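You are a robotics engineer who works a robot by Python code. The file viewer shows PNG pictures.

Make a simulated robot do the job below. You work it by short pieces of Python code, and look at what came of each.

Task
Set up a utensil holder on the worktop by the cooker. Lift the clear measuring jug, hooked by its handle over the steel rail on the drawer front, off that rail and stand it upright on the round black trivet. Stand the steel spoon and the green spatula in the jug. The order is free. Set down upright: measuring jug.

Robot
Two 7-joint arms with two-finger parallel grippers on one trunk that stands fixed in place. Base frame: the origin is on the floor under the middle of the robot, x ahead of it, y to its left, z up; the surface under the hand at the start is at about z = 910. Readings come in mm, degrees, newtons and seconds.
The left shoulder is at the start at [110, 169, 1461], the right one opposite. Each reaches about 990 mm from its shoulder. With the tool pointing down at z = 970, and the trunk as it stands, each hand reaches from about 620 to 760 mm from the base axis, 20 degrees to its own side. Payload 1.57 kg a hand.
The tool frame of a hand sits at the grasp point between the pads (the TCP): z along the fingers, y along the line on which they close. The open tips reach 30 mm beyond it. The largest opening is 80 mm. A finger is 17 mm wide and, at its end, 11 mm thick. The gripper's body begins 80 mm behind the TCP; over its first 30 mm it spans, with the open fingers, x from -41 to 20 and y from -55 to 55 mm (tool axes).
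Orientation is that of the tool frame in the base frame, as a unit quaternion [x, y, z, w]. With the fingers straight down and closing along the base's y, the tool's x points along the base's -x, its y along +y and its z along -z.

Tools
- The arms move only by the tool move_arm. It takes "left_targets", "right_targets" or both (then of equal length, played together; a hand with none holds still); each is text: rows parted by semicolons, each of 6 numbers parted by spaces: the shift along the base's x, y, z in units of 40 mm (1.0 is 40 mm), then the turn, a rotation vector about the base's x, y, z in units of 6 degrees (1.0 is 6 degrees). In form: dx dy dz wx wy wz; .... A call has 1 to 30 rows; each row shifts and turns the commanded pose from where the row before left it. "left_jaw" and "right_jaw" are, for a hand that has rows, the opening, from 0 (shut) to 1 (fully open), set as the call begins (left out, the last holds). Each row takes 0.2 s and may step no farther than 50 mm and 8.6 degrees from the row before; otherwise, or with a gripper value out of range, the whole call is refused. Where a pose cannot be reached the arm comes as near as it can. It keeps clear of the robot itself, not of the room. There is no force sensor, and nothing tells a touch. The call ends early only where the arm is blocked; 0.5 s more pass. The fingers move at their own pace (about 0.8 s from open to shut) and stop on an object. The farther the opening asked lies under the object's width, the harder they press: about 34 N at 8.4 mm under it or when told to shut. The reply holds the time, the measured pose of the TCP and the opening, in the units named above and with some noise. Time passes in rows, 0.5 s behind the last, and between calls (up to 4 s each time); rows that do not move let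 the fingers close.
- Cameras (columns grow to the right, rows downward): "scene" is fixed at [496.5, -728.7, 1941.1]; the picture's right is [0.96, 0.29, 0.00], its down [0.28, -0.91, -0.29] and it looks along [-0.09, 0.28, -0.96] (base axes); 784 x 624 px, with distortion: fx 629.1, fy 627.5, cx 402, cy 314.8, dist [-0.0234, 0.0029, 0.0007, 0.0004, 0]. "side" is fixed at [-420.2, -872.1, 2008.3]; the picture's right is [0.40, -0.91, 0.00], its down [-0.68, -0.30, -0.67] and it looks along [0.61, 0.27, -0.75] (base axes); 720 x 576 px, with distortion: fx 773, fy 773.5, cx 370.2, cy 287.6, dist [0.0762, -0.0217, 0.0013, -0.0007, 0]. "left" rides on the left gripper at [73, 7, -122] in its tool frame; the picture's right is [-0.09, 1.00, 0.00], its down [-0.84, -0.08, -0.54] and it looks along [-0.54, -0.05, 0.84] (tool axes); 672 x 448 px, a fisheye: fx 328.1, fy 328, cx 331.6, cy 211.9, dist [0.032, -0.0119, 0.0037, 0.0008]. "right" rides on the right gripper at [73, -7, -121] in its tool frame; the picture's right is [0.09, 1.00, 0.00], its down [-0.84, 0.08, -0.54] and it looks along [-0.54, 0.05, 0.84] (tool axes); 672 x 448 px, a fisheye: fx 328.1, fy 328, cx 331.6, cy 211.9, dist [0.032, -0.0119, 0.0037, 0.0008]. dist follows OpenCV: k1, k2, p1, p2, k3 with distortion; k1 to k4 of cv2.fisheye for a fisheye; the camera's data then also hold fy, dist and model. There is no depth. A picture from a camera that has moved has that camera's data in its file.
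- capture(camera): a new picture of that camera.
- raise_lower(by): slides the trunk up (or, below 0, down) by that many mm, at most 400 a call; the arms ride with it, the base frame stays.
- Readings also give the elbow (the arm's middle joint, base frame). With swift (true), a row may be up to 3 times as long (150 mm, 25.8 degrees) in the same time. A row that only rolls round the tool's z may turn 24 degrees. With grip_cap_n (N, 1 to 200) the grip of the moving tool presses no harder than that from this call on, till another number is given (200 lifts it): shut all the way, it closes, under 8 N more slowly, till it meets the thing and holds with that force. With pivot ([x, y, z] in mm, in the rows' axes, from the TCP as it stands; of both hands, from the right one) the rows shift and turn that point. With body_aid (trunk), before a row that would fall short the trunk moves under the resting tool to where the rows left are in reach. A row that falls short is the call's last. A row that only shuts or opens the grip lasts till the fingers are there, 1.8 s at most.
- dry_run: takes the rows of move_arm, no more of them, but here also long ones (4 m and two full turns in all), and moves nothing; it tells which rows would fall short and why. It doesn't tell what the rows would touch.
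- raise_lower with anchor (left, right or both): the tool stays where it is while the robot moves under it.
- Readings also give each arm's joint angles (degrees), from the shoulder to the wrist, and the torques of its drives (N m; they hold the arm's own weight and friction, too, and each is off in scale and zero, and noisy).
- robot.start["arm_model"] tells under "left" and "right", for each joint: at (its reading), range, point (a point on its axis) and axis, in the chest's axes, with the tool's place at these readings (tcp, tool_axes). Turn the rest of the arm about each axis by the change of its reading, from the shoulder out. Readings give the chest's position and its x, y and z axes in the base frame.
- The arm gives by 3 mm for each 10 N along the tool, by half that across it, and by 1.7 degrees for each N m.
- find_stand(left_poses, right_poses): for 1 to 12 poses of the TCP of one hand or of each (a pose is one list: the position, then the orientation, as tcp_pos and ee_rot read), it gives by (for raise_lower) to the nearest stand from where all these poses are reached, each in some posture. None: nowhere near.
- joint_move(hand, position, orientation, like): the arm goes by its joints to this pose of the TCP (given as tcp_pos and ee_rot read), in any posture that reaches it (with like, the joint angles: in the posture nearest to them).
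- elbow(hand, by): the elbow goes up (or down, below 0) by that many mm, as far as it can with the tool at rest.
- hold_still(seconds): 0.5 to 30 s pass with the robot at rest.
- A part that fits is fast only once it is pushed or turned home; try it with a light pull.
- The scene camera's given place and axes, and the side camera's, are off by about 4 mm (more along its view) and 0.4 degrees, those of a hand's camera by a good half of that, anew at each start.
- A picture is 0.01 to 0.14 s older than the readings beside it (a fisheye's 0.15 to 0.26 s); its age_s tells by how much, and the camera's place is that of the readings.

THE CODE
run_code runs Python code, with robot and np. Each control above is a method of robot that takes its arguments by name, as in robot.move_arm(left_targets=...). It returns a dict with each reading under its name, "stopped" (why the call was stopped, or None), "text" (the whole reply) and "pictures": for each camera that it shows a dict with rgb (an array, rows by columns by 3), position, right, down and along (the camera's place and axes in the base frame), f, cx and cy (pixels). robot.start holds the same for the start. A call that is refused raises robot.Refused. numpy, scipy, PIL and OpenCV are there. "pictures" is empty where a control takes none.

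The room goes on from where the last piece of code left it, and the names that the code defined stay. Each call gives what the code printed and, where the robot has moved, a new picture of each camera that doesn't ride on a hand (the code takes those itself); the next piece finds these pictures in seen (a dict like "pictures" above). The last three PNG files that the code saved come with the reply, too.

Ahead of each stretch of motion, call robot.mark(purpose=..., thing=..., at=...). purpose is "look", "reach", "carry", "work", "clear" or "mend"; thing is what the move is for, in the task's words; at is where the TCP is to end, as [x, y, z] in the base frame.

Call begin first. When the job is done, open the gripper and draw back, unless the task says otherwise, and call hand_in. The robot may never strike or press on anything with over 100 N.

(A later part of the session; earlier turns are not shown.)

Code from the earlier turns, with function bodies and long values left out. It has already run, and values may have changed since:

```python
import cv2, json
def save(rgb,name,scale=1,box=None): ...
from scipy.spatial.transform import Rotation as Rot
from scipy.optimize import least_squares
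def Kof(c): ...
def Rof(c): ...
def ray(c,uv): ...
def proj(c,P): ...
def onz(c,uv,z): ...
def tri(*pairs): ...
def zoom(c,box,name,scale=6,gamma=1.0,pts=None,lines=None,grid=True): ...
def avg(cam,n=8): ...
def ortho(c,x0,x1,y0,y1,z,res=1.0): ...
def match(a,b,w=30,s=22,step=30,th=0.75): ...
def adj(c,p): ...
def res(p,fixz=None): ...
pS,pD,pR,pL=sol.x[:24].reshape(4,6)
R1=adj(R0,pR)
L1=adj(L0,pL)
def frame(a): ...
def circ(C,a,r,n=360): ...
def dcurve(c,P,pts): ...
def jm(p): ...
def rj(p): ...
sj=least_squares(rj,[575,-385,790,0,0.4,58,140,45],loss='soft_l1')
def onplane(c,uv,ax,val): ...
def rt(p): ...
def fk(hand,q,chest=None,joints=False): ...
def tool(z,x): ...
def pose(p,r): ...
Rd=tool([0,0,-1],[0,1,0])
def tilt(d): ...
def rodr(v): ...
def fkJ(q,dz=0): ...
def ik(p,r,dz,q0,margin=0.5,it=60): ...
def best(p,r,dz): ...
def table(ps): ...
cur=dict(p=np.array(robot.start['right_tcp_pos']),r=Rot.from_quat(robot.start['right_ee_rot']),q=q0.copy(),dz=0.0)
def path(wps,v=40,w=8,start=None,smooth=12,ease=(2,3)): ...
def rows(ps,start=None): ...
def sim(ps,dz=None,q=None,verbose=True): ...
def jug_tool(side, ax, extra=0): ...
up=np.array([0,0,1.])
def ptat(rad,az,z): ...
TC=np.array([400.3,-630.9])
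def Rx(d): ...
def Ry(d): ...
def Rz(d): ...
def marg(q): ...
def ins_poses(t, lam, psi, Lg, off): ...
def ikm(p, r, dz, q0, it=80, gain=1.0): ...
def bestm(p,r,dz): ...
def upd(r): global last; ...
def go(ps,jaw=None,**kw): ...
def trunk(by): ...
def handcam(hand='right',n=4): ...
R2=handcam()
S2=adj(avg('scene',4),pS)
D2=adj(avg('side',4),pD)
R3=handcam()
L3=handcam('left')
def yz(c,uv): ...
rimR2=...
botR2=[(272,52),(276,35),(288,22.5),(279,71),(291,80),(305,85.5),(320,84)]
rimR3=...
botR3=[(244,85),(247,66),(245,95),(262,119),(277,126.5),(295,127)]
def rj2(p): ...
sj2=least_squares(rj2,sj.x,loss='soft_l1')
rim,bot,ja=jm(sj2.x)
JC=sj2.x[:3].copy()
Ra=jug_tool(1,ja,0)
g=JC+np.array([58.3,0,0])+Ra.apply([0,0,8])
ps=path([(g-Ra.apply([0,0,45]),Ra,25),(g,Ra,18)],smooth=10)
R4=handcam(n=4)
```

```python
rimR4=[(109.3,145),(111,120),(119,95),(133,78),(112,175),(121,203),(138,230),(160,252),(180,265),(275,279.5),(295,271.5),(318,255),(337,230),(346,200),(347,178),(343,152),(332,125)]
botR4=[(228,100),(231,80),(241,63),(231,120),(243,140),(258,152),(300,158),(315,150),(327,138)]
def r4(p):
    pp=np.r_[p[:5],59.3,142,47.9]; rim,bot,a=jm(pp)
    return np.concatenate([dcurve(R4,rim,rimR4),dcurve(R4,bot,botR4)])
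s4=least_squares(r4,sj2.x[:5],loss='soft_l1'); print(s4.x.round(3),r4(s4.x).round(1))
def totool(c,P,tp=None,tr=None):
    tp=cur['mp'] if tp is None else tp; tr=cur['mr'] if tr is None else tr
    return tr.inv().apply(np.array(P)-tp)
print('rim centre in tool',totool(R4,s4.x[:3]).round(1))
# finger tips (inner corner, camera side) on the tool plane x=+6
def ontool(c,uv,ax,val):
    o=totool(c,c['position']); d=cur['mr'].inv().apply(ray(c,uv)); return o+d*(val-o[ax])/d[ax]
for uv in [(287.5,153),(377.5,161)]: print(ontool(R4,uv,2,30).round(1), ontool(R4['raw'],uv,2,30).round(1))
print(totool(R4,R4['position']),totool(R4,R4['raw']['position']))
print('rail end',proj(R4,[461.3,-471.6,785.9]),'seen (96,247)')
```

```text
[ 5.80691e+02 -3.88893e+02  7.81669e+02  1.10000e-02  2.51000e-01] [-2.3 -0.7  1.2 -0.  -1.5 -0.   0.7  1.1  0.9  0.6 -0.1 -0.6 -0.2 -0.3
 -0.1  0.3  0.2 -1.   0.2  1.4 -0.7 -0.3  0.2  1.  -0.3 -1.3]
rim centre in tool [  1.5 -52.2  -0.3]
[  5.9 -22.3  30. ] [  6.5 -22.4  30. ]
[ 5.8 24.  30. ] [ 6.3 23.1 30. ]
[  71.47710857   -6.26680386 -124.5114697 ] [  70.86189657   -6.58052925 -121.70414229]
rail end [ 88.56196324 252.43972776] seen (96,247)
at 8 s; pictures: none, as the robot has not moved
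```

```python
r=robot.hold_still(seconds=0.5); upd(r)
R5=handcam(n=3)
def shift(c1,c2,uv,w=12,s=14):
    a=c1['rgb'].mean(2).astype(np.float32);b=c2['rgb'].mean(2).astype(np.float32);x,y=uv
    m=cv2.matchTemplate(b[y-w-s:y+w+s+1,x-w-s:x+w+s+1],a[y-w:y+w+1,x-w:x+w+1],cv2.TM_CCOEFF_NORMED); i,j=np.unravel_index(m.argmax(),m.shape); return j-s,i-s
print([shift(R4,R5,uv) for uv in [(96,247),(212,28),(345,200),(340,225)]])
zoom(R5,(60,0,460,330),'a.png',3,gamma=0.7,lines=[rim,bot])
```

```text
t 8.6 stopped None tcp [ 632.9 -390.2  777.1] err [-3.   0.5 -0.1] rot err [ 0.   0.1 -0.1] open 43.9 q [-12.3  24.8  18.2   0.6  -5.6 -26.3  67.3] dz -118.4
   torques [-0.69, 18.59, 1.85, 2.45, -0.32, -0.01, 0.07] elbow [490.9, -244.4, 1093.1]
[(np.int64(-2), np.int64(3)), (np.int64(-2), np.int64(0)), (np.int64(0), np.int64(3)), (np.int64(0), np.int64(2))]
at 9 s; pictures: scene, side, a.png
```

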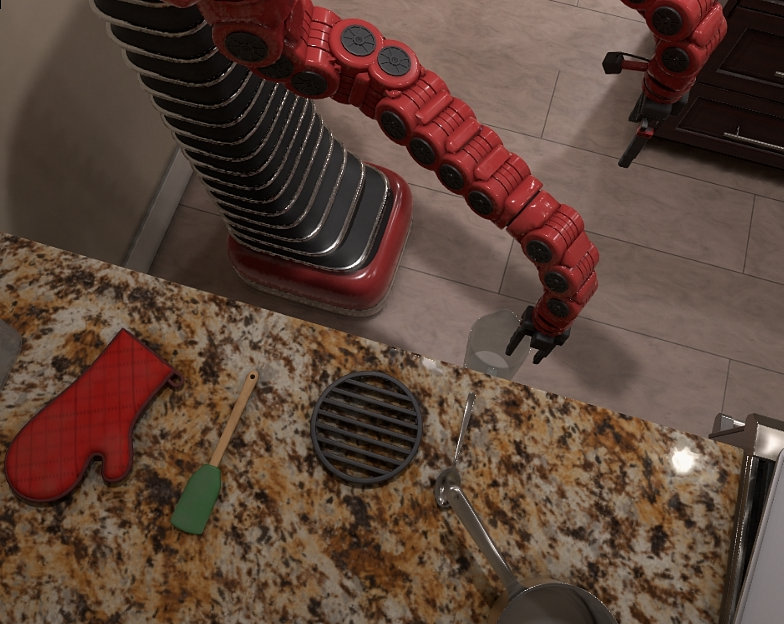

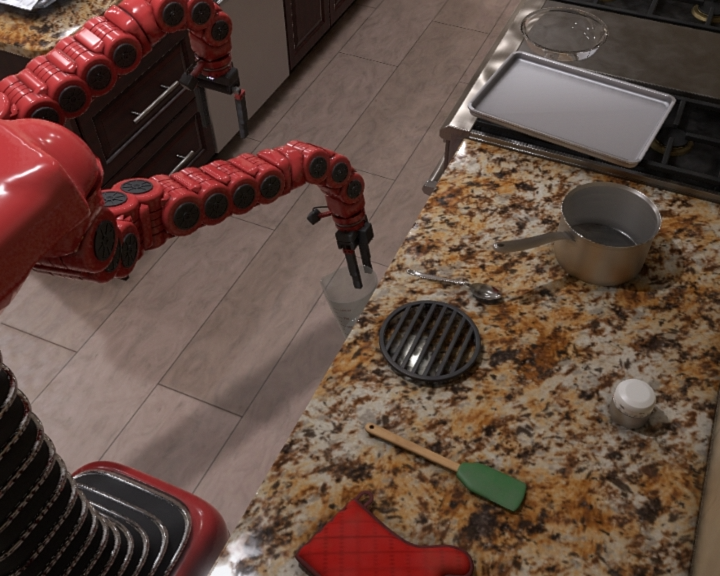

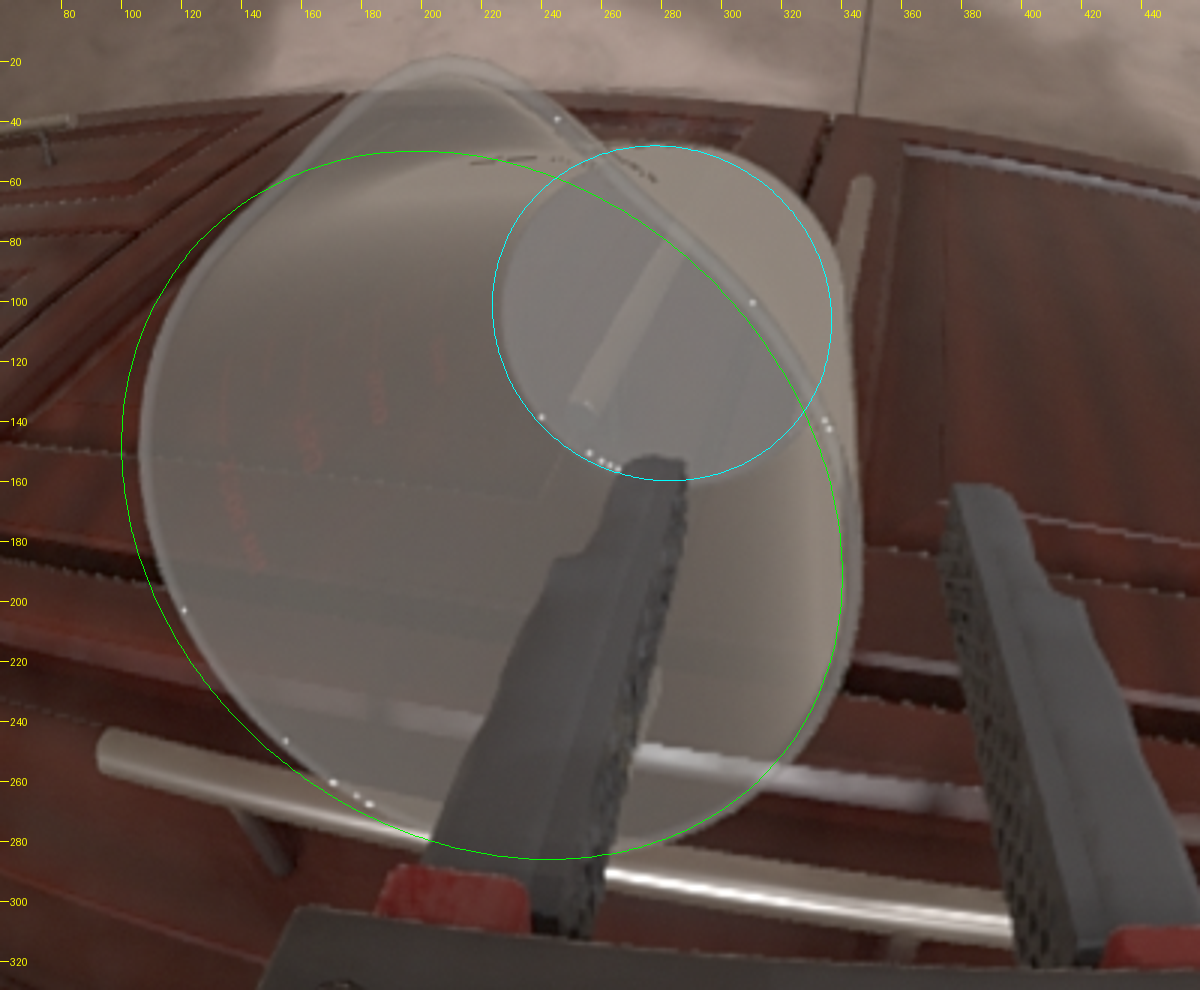

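```python
p=cur['p']+[5,0,0]
r=go([(p,Ra)]*4,jaw=0)
R6=handcam(n=3)
zoom(R6,(60,0,460,330),'a.png',3,gamma=0.7,lines=[rim,bot])
```

```text
t 9.5 stopped None tcp [ 640.1 -389.   777.1] err [-0.8  1.7 -0.1] rot err [ 0.2  0.2 -0.2] open 4.4 q [ -8.1  24.7  15.5   1.1  -6.4 -26.9  68.7] dz -118.4
   torques [0.53, 21.96, 2.76, 4.17, -0.94, 0.68, 0.03] elbow [493.4, -250.1, 1089.5]
at 10 s; pictures: scene, side, a.png
```

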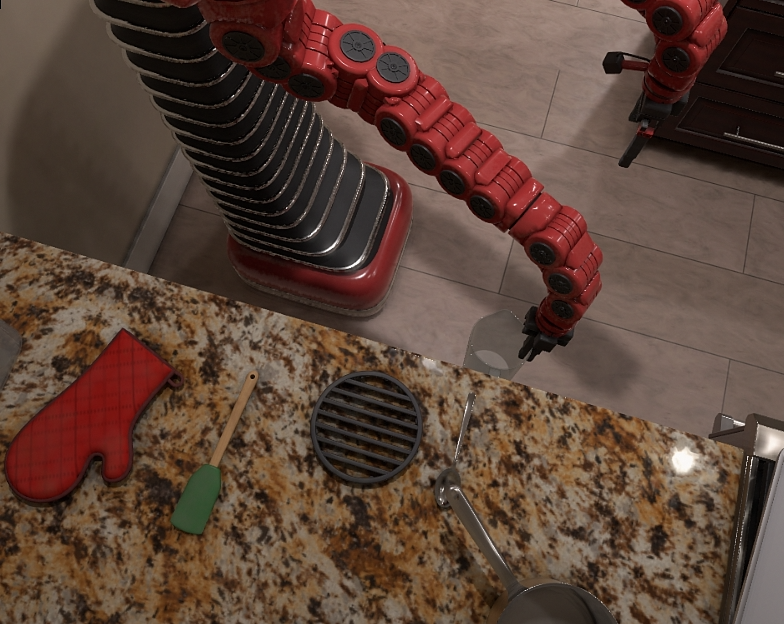

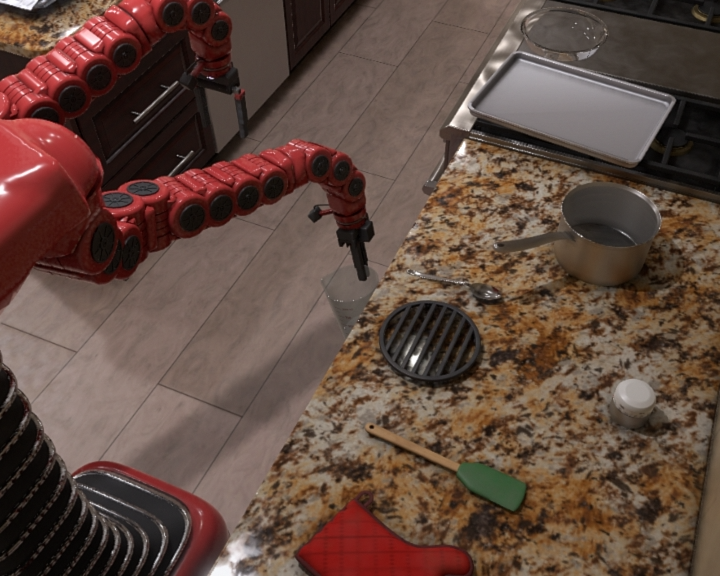

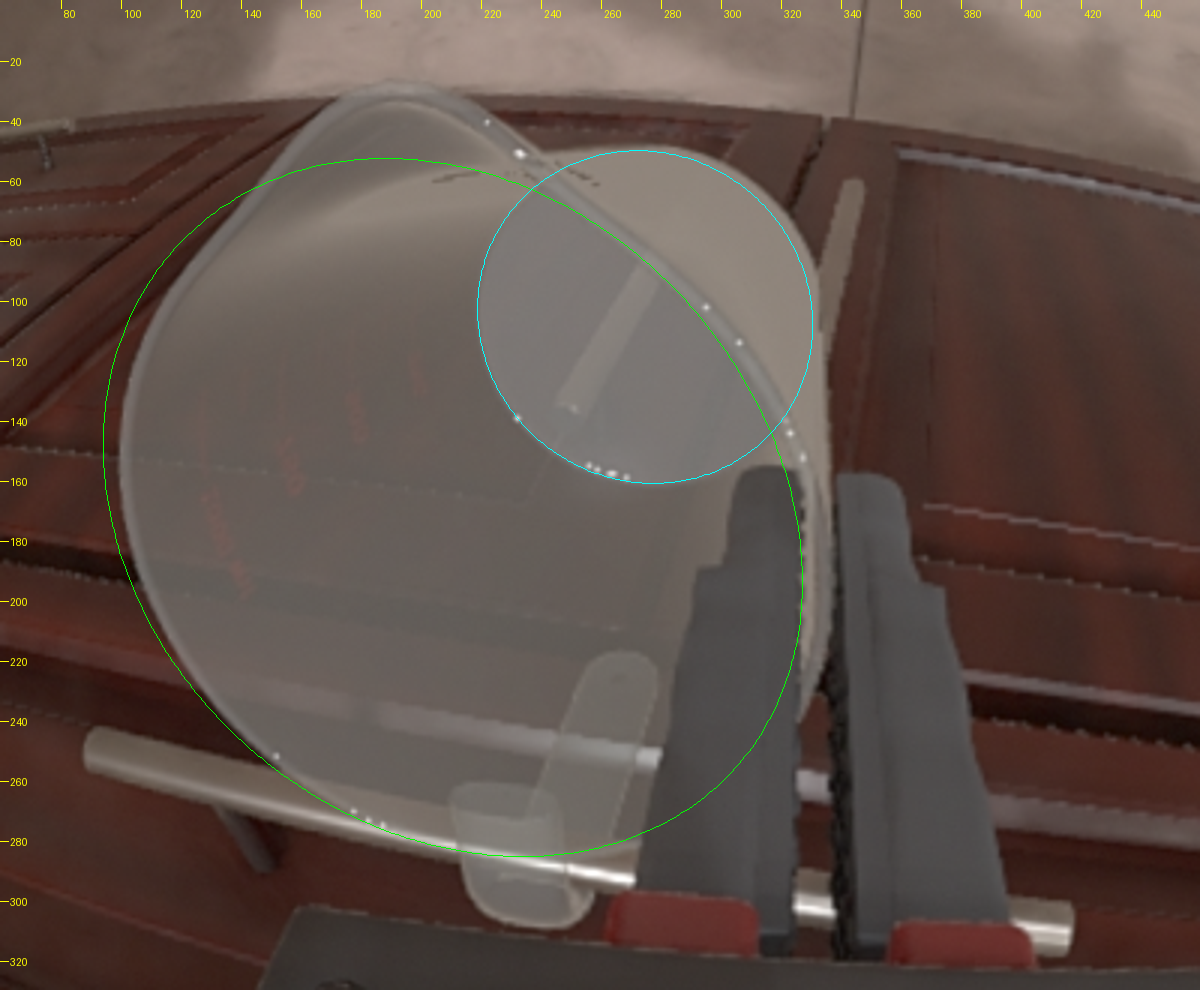

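```python
print('tip',tri((R6,(268,217)),(R2,(298,120)),(L1,(98.5,56)),(L3,(59.5,68.5))))
print('outer',tri((R6,(238,308.5)),(R2,(283,150.5)),(L1,(73.5,61)),(L3,(24.5,77))))
print('rail ends',tri((R6,(88,250)),(R2,(186,125.5)),(R3,(134.5,194))),tri((R6,(417,309)),(R2,(394,149.5)),(L1,(99.5,123))))
for uv in [(256,223),(247,246),(238,270),(234,283)]: print('left edge',onplane(R6,uv,0,570).round(1))
for uv in [(278.5,228),(272,250),(264,275),(257,298)]: print('right edge',onplane(R6,uv,0,591).round(1))
c=dict(R6); c['rgb']=((R6['rgb']-50)*3).clip(0,255)
zoom(c,(190,200,300,320),'a.png',8)
```

```text
tip (array([ 581.6, -505.5,  691.4]), [array([-0.9, -1.1]), array([ 2.7, -0.8]), array([-0.5, -0.4]), array([-1.1, -0.5])])
outer (array([ 581.1, -489.1,  788.6]), [array([-7. , -5.1]), array([ 1.8, -0.5]), array([-0.8,  0.9]), array([-0.7,  1.8])])
rail ends (array([ 458.4, -475.2,  781.7]), [array([-1.1, -0. ]), array([-0.1,  0.5]), array([ 1. , -0.6])]) (array([ 702.1, -473.4,  780.8]), [array([-0.6,  0.3]), array([1.5, 0.7]), array([ 0.1, -0.9])])
left edge [ 570.  -518.3  690.7]
left edge [ 570.  -516.2  719.7]
left edge [ 570.  -514.6  746.1]
left edge [ 570.  -515.7  758.1]
right edge [ 591.  -522.1  689.3]
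right edge [ 591.  -522.1  715.3]
right edge [ 591.  -519.2  743.6]
right edge [ 591.  -517.5  766.4]
at 10 s; pictures: a.png
```

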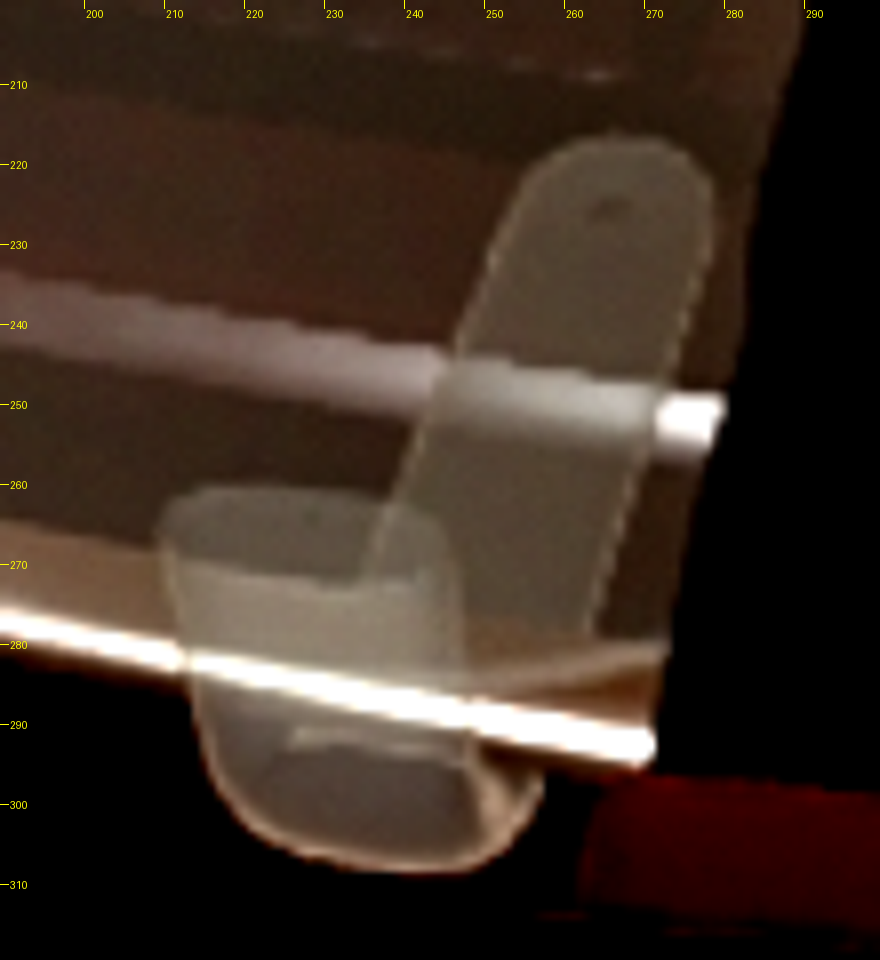

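```python
p0=cur['p'].copy()
p=p0+[0,17.5,115]
ps=path([(p,Ra,20)],smooth=12)
print(len(ps),robot.dry_run(right_targets=rows(ps))['text'])
robot.mark(purpose='carry',thing='clear measuring jug',at=[458.5,-631.,1068.])
r=go(ps)
R7=handcam(n=3); L7=handcam('left',3)
zoom(R7,(0,0,672,448),'a.png',2,gamma=0.7)
zoom(L7,(0,0,220,200),'b.png',4,gamma=0.7)
```

```text
8 every row is in reach
t 11.8 stopped None tcp [ 640.1 -373.5  893.3] err [-0.8 -0.3  1.1] rot err [ 0.1  0.2 -0.1] open 4.3 q [-26.4  28.1  26.8   2.2  -9.8 -31.2  61.6] dz -117.2
   torques [-0.42, 17.58, 0.35, 3.74, -0.48, 0.01, 0.05] elbow [489.3, -217.3, 1166.8]
at 12 s; pictures: scene, side, a.png, b.png
```

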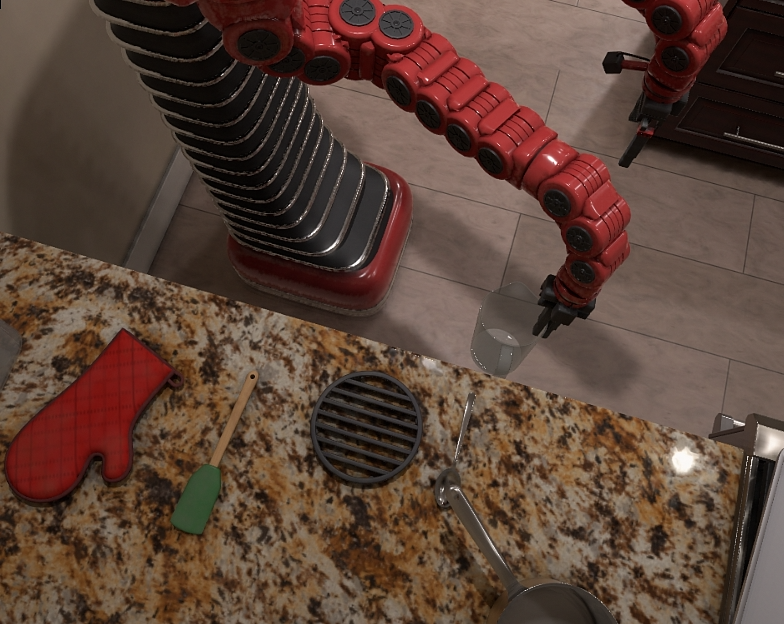

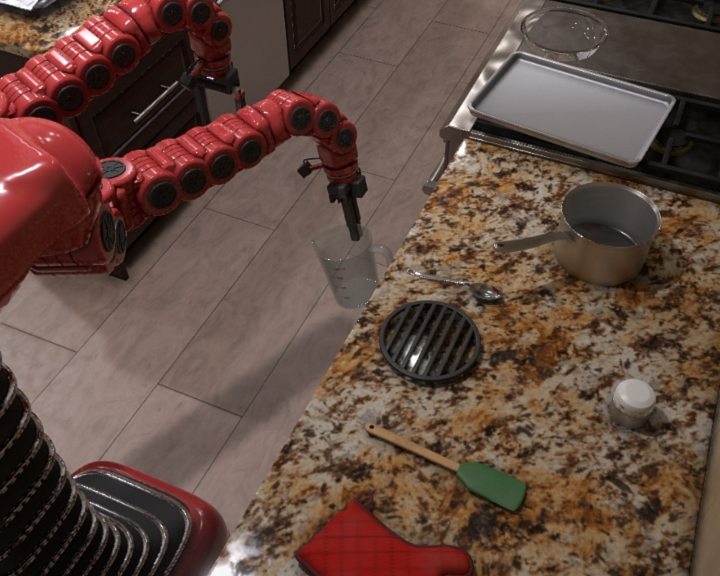

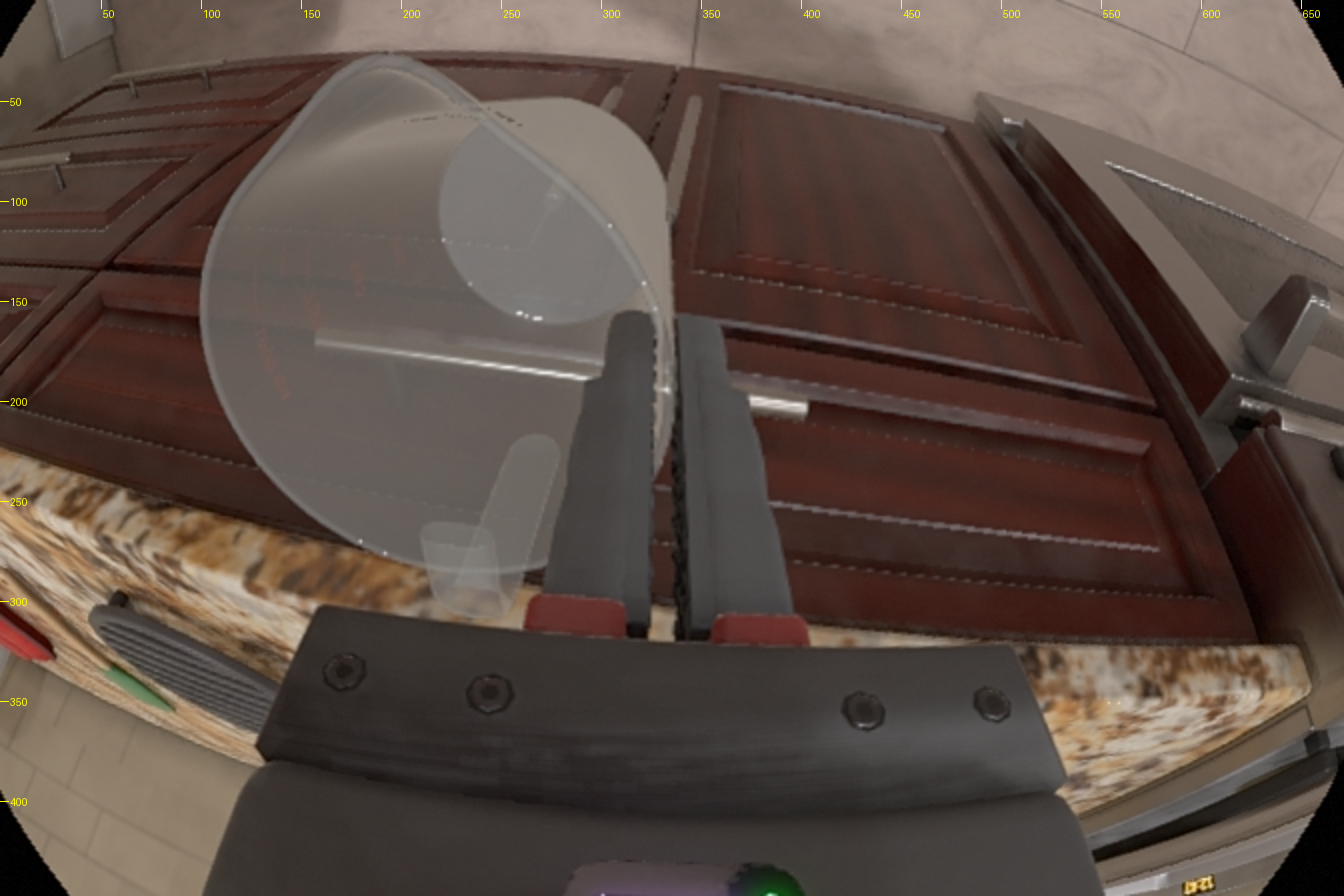

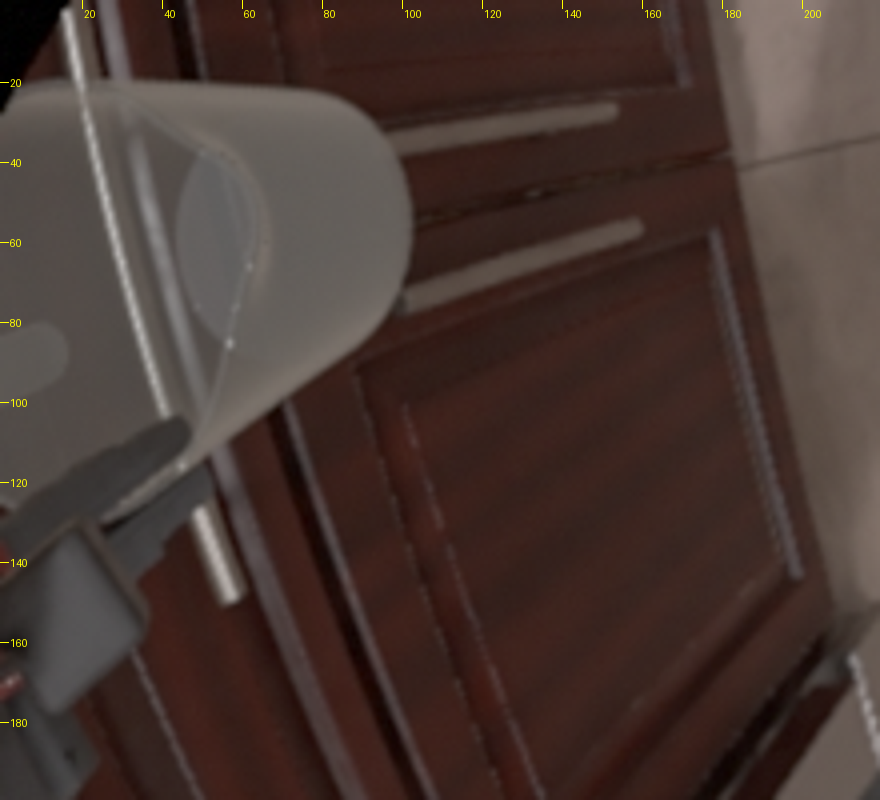

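```python
S7=adj(avg('scene',4),pS); D7=adj(avg('side',4),pD)
sh=np.array([3,17,113.])
pj=sj2.x.copy(); pj[:3]+=sh
rim,bot,_=jm(pj)
zoom(R7,(80,10,360,310),'a.png',4,gamma=0.7,lines=[rim,bot])
zoom(D7,(295,205,410,320),'b.png',9,lines=[rim,bot])
zoom(S7,(455,265,575,385),'c.png',8,lines=[rim,bot])
```

```text
at 12 s; pictures: a.png, b.png, c.png
```

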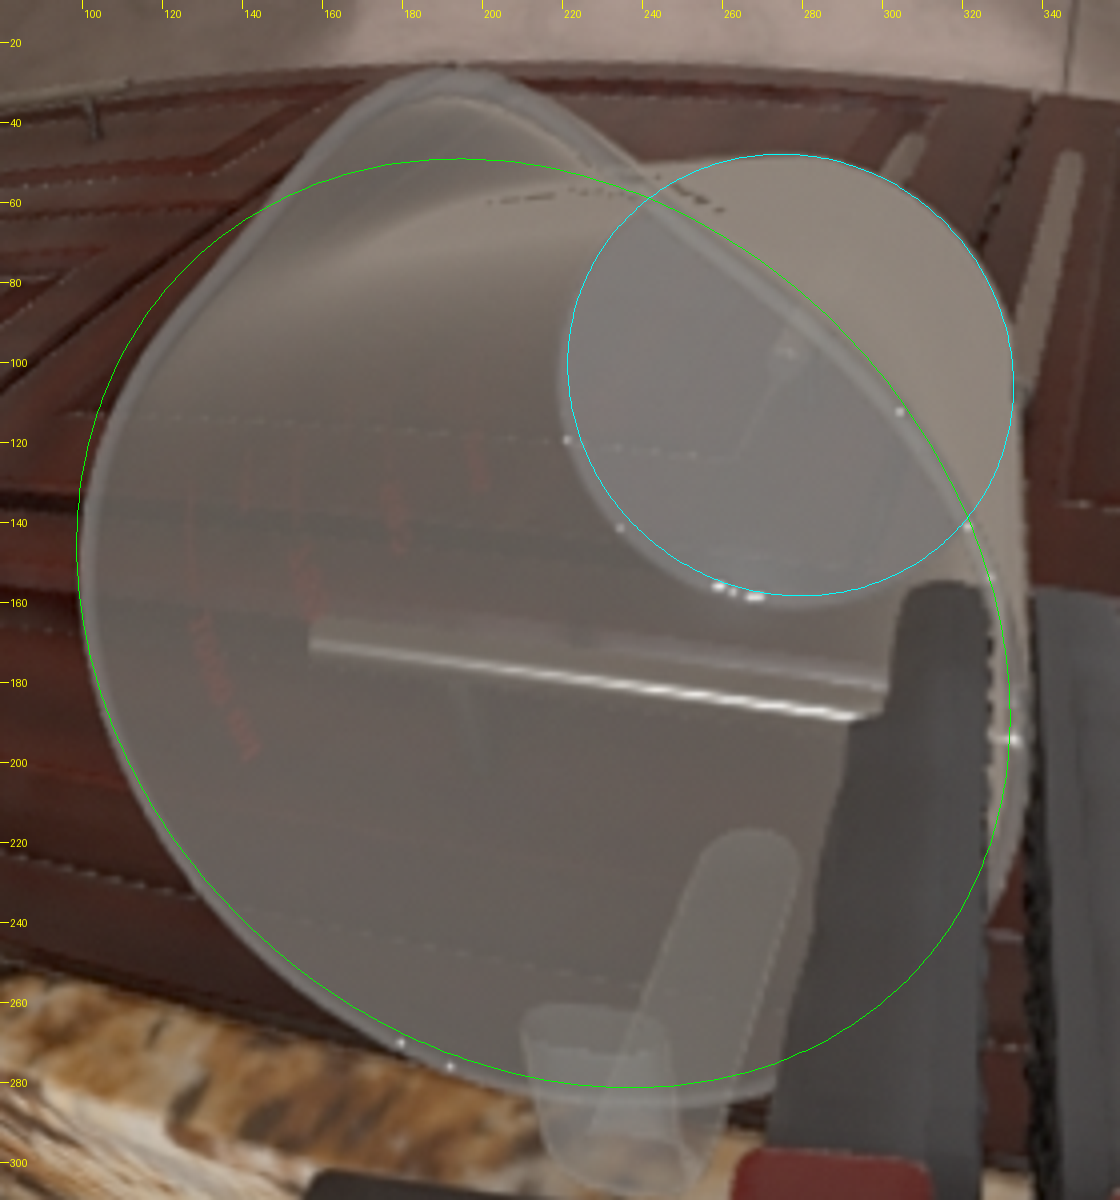

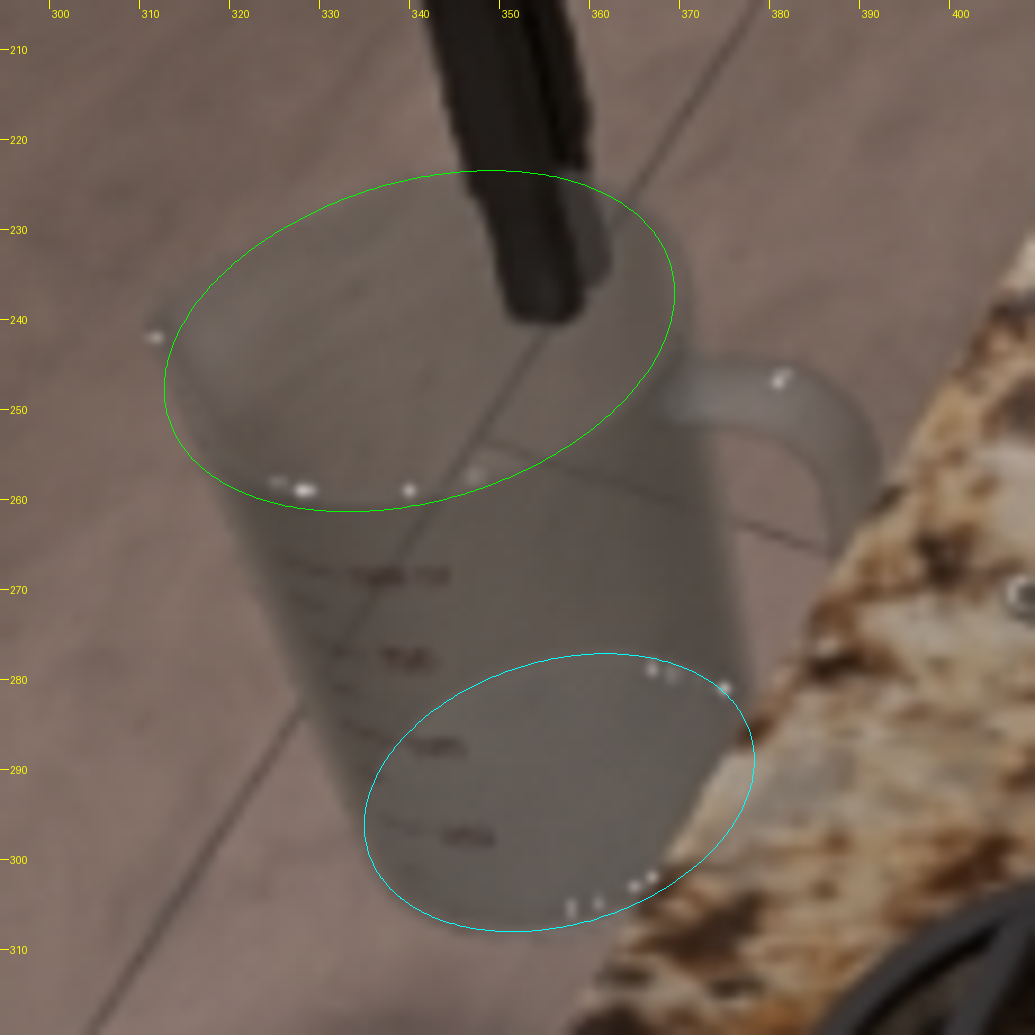

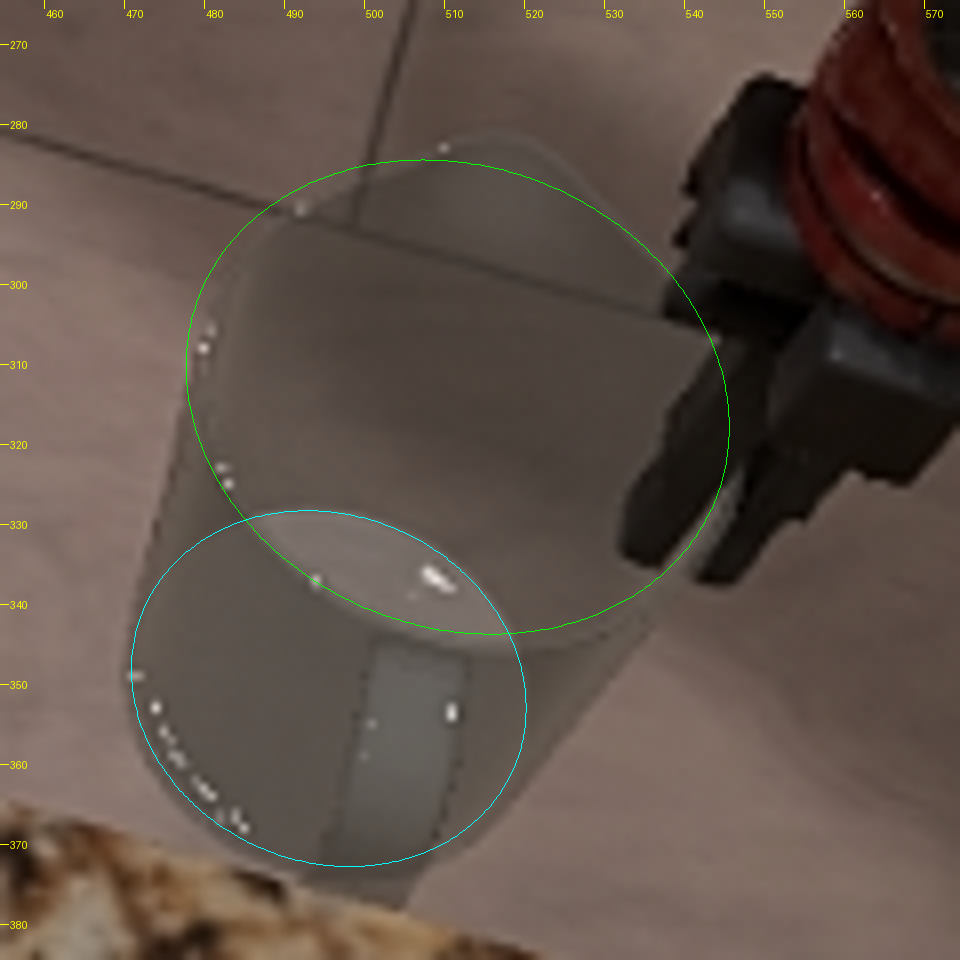

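```python
rimR7=[(99.5,150),(101,130),(106,112),(102,180),(111,208),(128,236),(152,260),(178,275),(205,283),(262,285),(332,232),(336.5,205),(335,178),(329,152),(318,127)]
botR7=[(219,100),(222,82),(231,66),(221,120),(233,142),(250,155),(275,161),(295,158.5)]
rimS7=[(492,289.5),(484,296.5),(479.5,308),(481,322),(494,337.5),(505,344),(518,346),(530,343.5),(538,337.5),(545,326)]
botS7=[(487,329.5),(495,328.3),(505,331),(514,338)]
rimD7=[(327,259.5),(340,260),(352,255.5),(362,248),(370.5,237),(368,229),(338,225),(326,230)]
def r7(p):
    rim,bot,a=jm(p)
    return np.concatenate([dcurve(R7,rim,rimR7)*.7,dcurve(R7,bot,botR7)*.7,dcurve(S7,rim,rimS7),dcurve(S7,bot,botS7),dcurve(D7,rim,rimD7)*.5,[(p[5]-59.3)/.5,(p[6]-142)/2,(p[7]-47.9)/.5]])
s7=least_squares(r7,pj,loss='soft_l1'); print(s7.x.round(3),r7(s7.x).round(1))
rim,bot,a7=jm(s7.x)
JT=totool(None,s7.x[:3]); AT=cur['mr'].inv().apply(a7); print(JT,AT, np.degrees(np.arctan2(a7[1],a7[2])),np.degrees(np.arctan2(a7[0],a7[2])))
# trivet bars' height by matching scene against side and hand camera
for z in(924,927,930,933,936):
    bx=(300,500,-730,-530)
    o=[ortho(c,*bx,z,0.25) for c in (S2,D2,R1)]
    prof=[x[:,(380-300)*4:(420-300)*4].mean((1,2)) for x in o]
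    if z==930: save(np.hstack([(x*1.8).clip(0,255) for x in o]),'a.png',0.6)
zoom(R2,(50,220,210,330),'b.png',7,gamma=0.7,lines=[circ([400.3,-630.9,z],[0,0,1],r) for z,r in((930,86),(927,90))])
zoom(R7,(20,280,160,380),'c.png',7,gamma=0.7,lines=[circ([400.3,-630.9,z],[0,0,1],r) for z,r in((930,86),(927,90))])
```

```text
[ 5.83816e+02 -3.74189e+02  9.00925e+02  3.50000e-02  2.36000e-01
  5.94510e+01  1.42077e+02  4.79840e+01] [-1.  -0.2  0.5 -0.6  0.3  1.1  1.7  1.  -0.4 -0.8  1.  -0.3 -0.7  0.1
  1.1 -0.7  0.3  1.2 -0.4  0.1  0.2 -0.2  0.1 -0.2 -0.2 -0.2  0.3 -0.1
  0.7  0.6  0.2 -0.8 -1.1 -0.9  0.   0.3  0.4  0.5  0.5 -0.2 -1.  -0.4
 -0.2 -0.4 -0.2  0.3  0.   0.2]
[ -1.28906293 -56.74724388  -2.15285364] [-0.00478398 -0.05601396 -0.99841852] 13.288805391316775 2.0127274012451144
at 12 s; pictures: a.png, b.png, c.png
```

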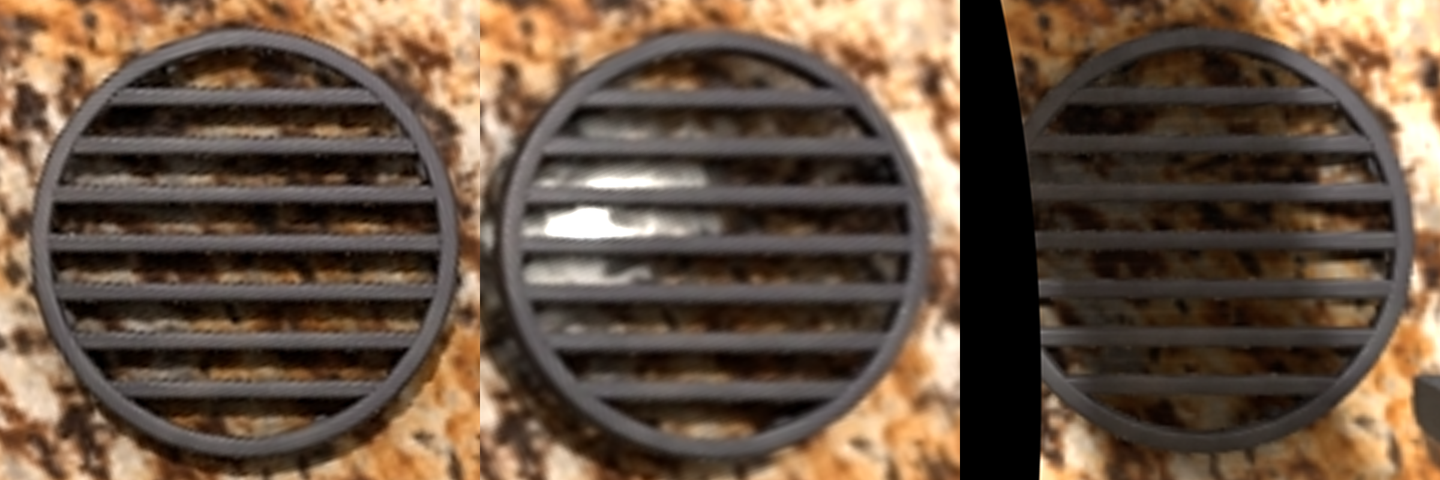

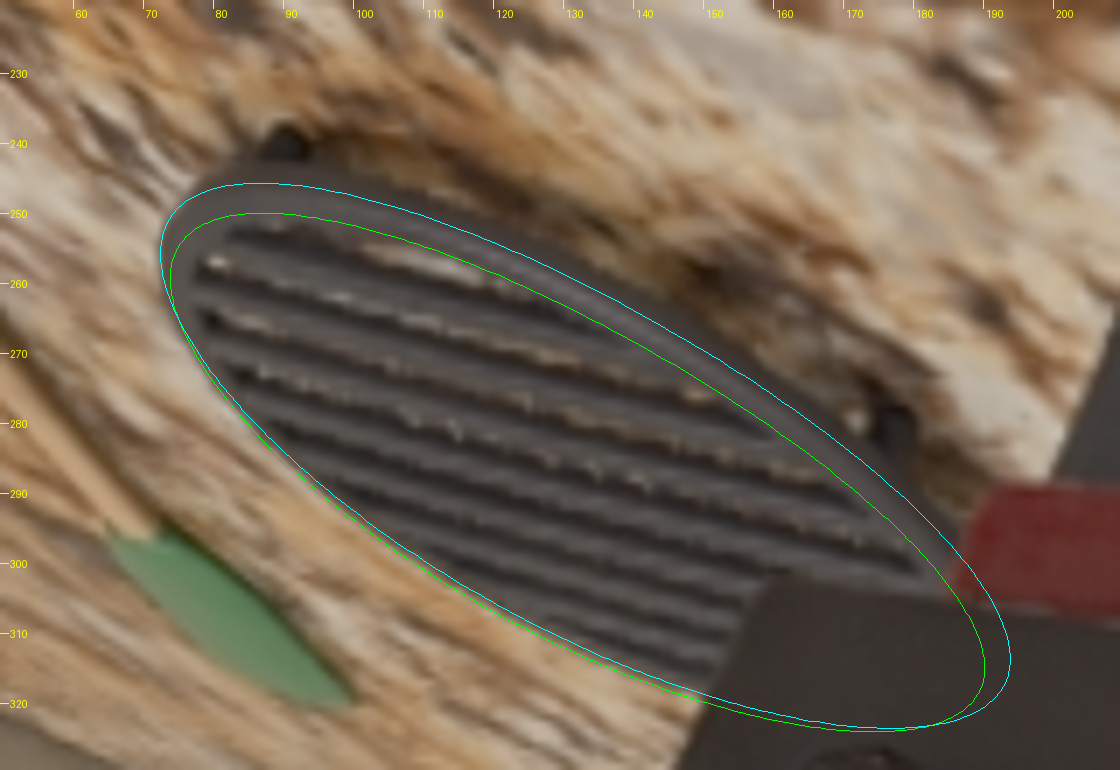

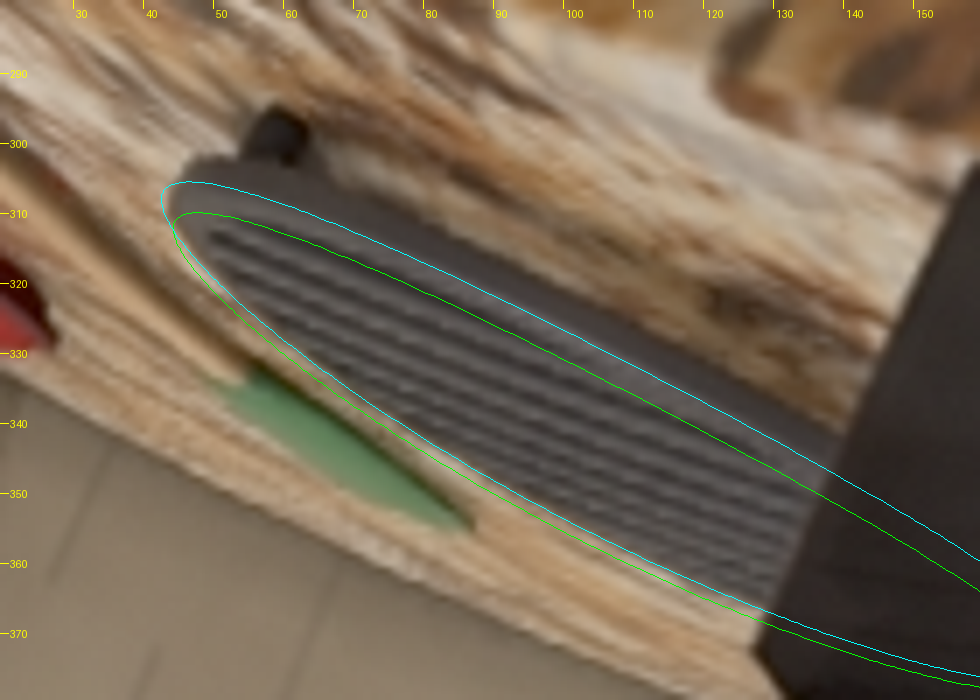

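```python
ATm=np.array([-0.003,-np.sin(np.radians(3.7)),-np.cos(np.radians(3.7))]); ATm/=np.linalg.norm(ATm)
v=Rd.apply(ATm); axx=np.cross(v,up); Rlev=Rot.from_rotvec(axx/np.linalg.norm(axx)*np.arccos(v@up))*Rd
print(Rlev.apply(ATm), Rlev.apply(JT))
p=np.array([630,-362,932.])
ps=path([(p,Rlev,18)],w=5,smooth=10)
q,e=sim(ps)
d=robot.dry_run(right_targets=rows(ps))['text']; print(d)
assert d.startswith('every row')
robot.mark(purpose='carry',thing='clear measuring jug',at=[457.,-631.,1067.])
r=go(ps)
r=trunk(168)
PL=np.r_[TC,1072.5]-Rlev.apply(JT); print(PL)
ps=path([([575,-510,1102],Rlev),(PL+[0,0,28],Rlev),(PL+[0,0,12],Rlev,15)],v=35,smooth=14)
q,e=sim(ps)
print(robot.dry_run(right_targets=rows(ps))['text'])
```

```text
[4.51585489e-15 2.15071566e-16 1.00000000e+00] [-56.48990887  -1.27709985   5.81423793]
[ 640. -372.  896.] [-21.  27.  23.   3.  -7. -31.  63.] 0.1
[ 637. -369.  906.] [-20.  28.  24.   3.  -5. -32.  61.] 0.1
[ 634. -366.  918.] [-20.  29.  25.   2.  -4. -33.  59.] 0.0
[ 631. -363.  928.] [-19.  30.  25.   2.  -2. -33.  58.] 0.0
[ 630. -362.  932.] [-19.  30.  25.   2.  -2. -33.  57.] 0.1
every row is in reach
t 13.3 stopped None tcp [ 629.4 -361.4  934.3] err [-0.6  0.6  2.3] rot err [-0.1  0.3  0. ] open 4.3 q [-23.9  32.3  29.1   0.5  -8.3 -32.8  55.2] dz -117.2
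   torques [-0.03, 16.4, -2.24, 3.73, 0.04, -0.13, 0.07] elbow [482.2, -248.2, 1216.7]
t 15.9 stopped None tcp [ 629.9 -361.  1099.9] err [-0.1  1.  -0.1] rot err [-0.1  0.3  0. ] open 4.3 q [-24.   32.2  29.1   0.6  -8.  -32.9  55.2] dz 51.8
   torques [-0.88, 16.81, -1.62, 3.37, -0.12, -0.06, 0.05] elbow [484.8, -247.5, 1384.1]
[ 456.78990887 -629.62290015 1066.68576207]
[ 628. -368. 1100.] [-17.  30.  25.   1.  -2. -33.  57.] 0.1
[ 620. -390. 1100.] [-15.  30.  25.   2.  -2. -33.  55.] 0.1
[ 608. -421. 1101.] [-11.  30.  25.   2.  -2. -33.  52.] 0.1
[ 596. -452. 1101.] [ -6.  30.  24.   2.  -2. -34.  49.] 0.1
[ 584. -484. 1102.] [ -1.  29.  22.   3.  -1. -34.  46.] 0.1
[ 568. -514. 1101.] [  3.  29.  21.   3.  -1. -34.  44.] 0.2
[ 546. -539. 1100.] [  6.  29.  22.   3.  -1. -34.  40.] 0.1
[ 522. -564. 1099.] [  8.  29.  23.   3.  -1. -34.  36.] 0.1
[ 498. -588. 1097.] [ 12.  29.  23.   3.  -1. -34.  33.] 0.1
[ 475. -611. 1095.] [ 15.  29.  22.   3.  -0. -34.  30.] 0.1
[ 461. -626. 1089.] [ 18.  28.  22.   4.   0. -34.  28.] 0.1
[ 457. -630. 1081.] [ 20.  28.  21.   4.   1. -34.  28.] 0.1
[ 457. -630. 1079.] [ 20.  28.  21.   4.   1. -34.  28.] 0.1
every row is in reach
at 16 s; pictures: scene, side
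```

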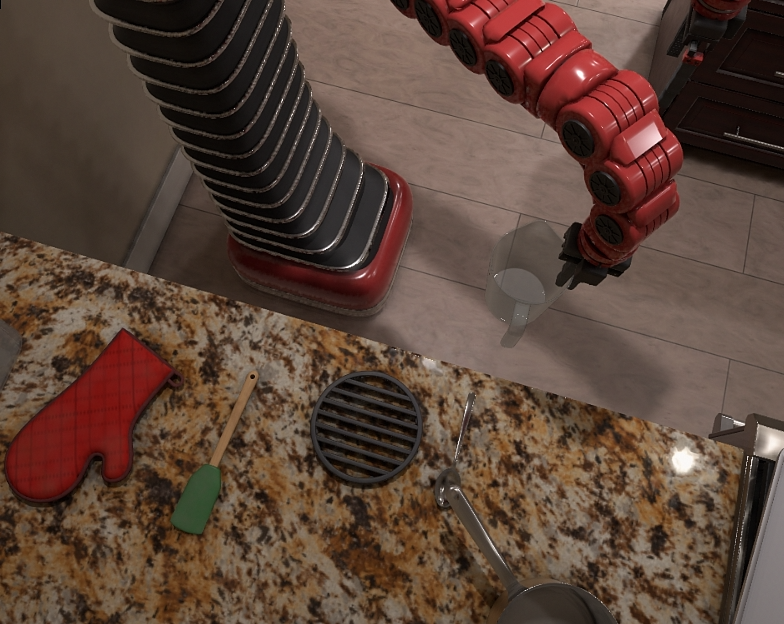

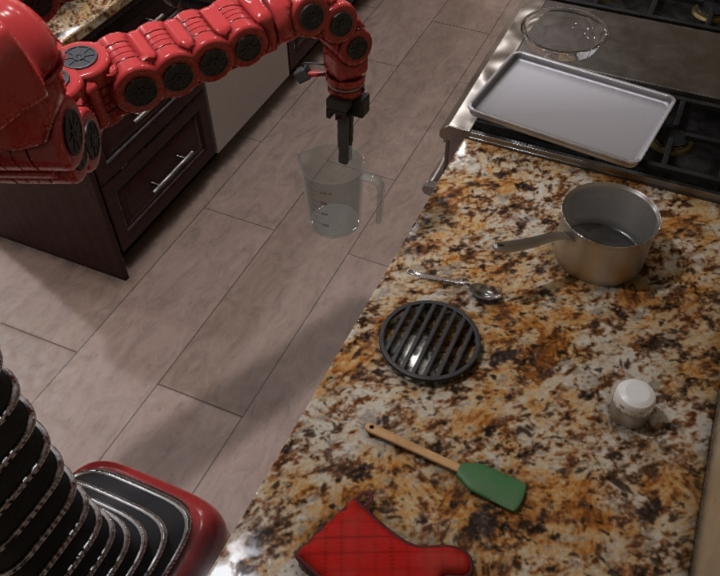

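```python
D8=adj(avg('side',5),pD); S8=adj(avg('scene',5),pS); L8=handcam('left',3); R8=handcam(n=3)
def held():
    C=cur['mp']+cur['mr'].apply(JT); a=cur['mr'].apply(ATm)
    return [circ(C,a,59.3),circ(C-142*a,a,47.9),circ(C-144.5*a,a,49)]
zoom(D8,(285,130,400,250),'a.png',8,lines=held())
zoom(S8,(470,205,600,355),'b.png',7,lines=held())
zoom(R8,(0,0,672,448),'c.png',2,gamma=0.8,lines=held())
```

```text
at 16 s; pictures: a.png, b.png, c.png
```

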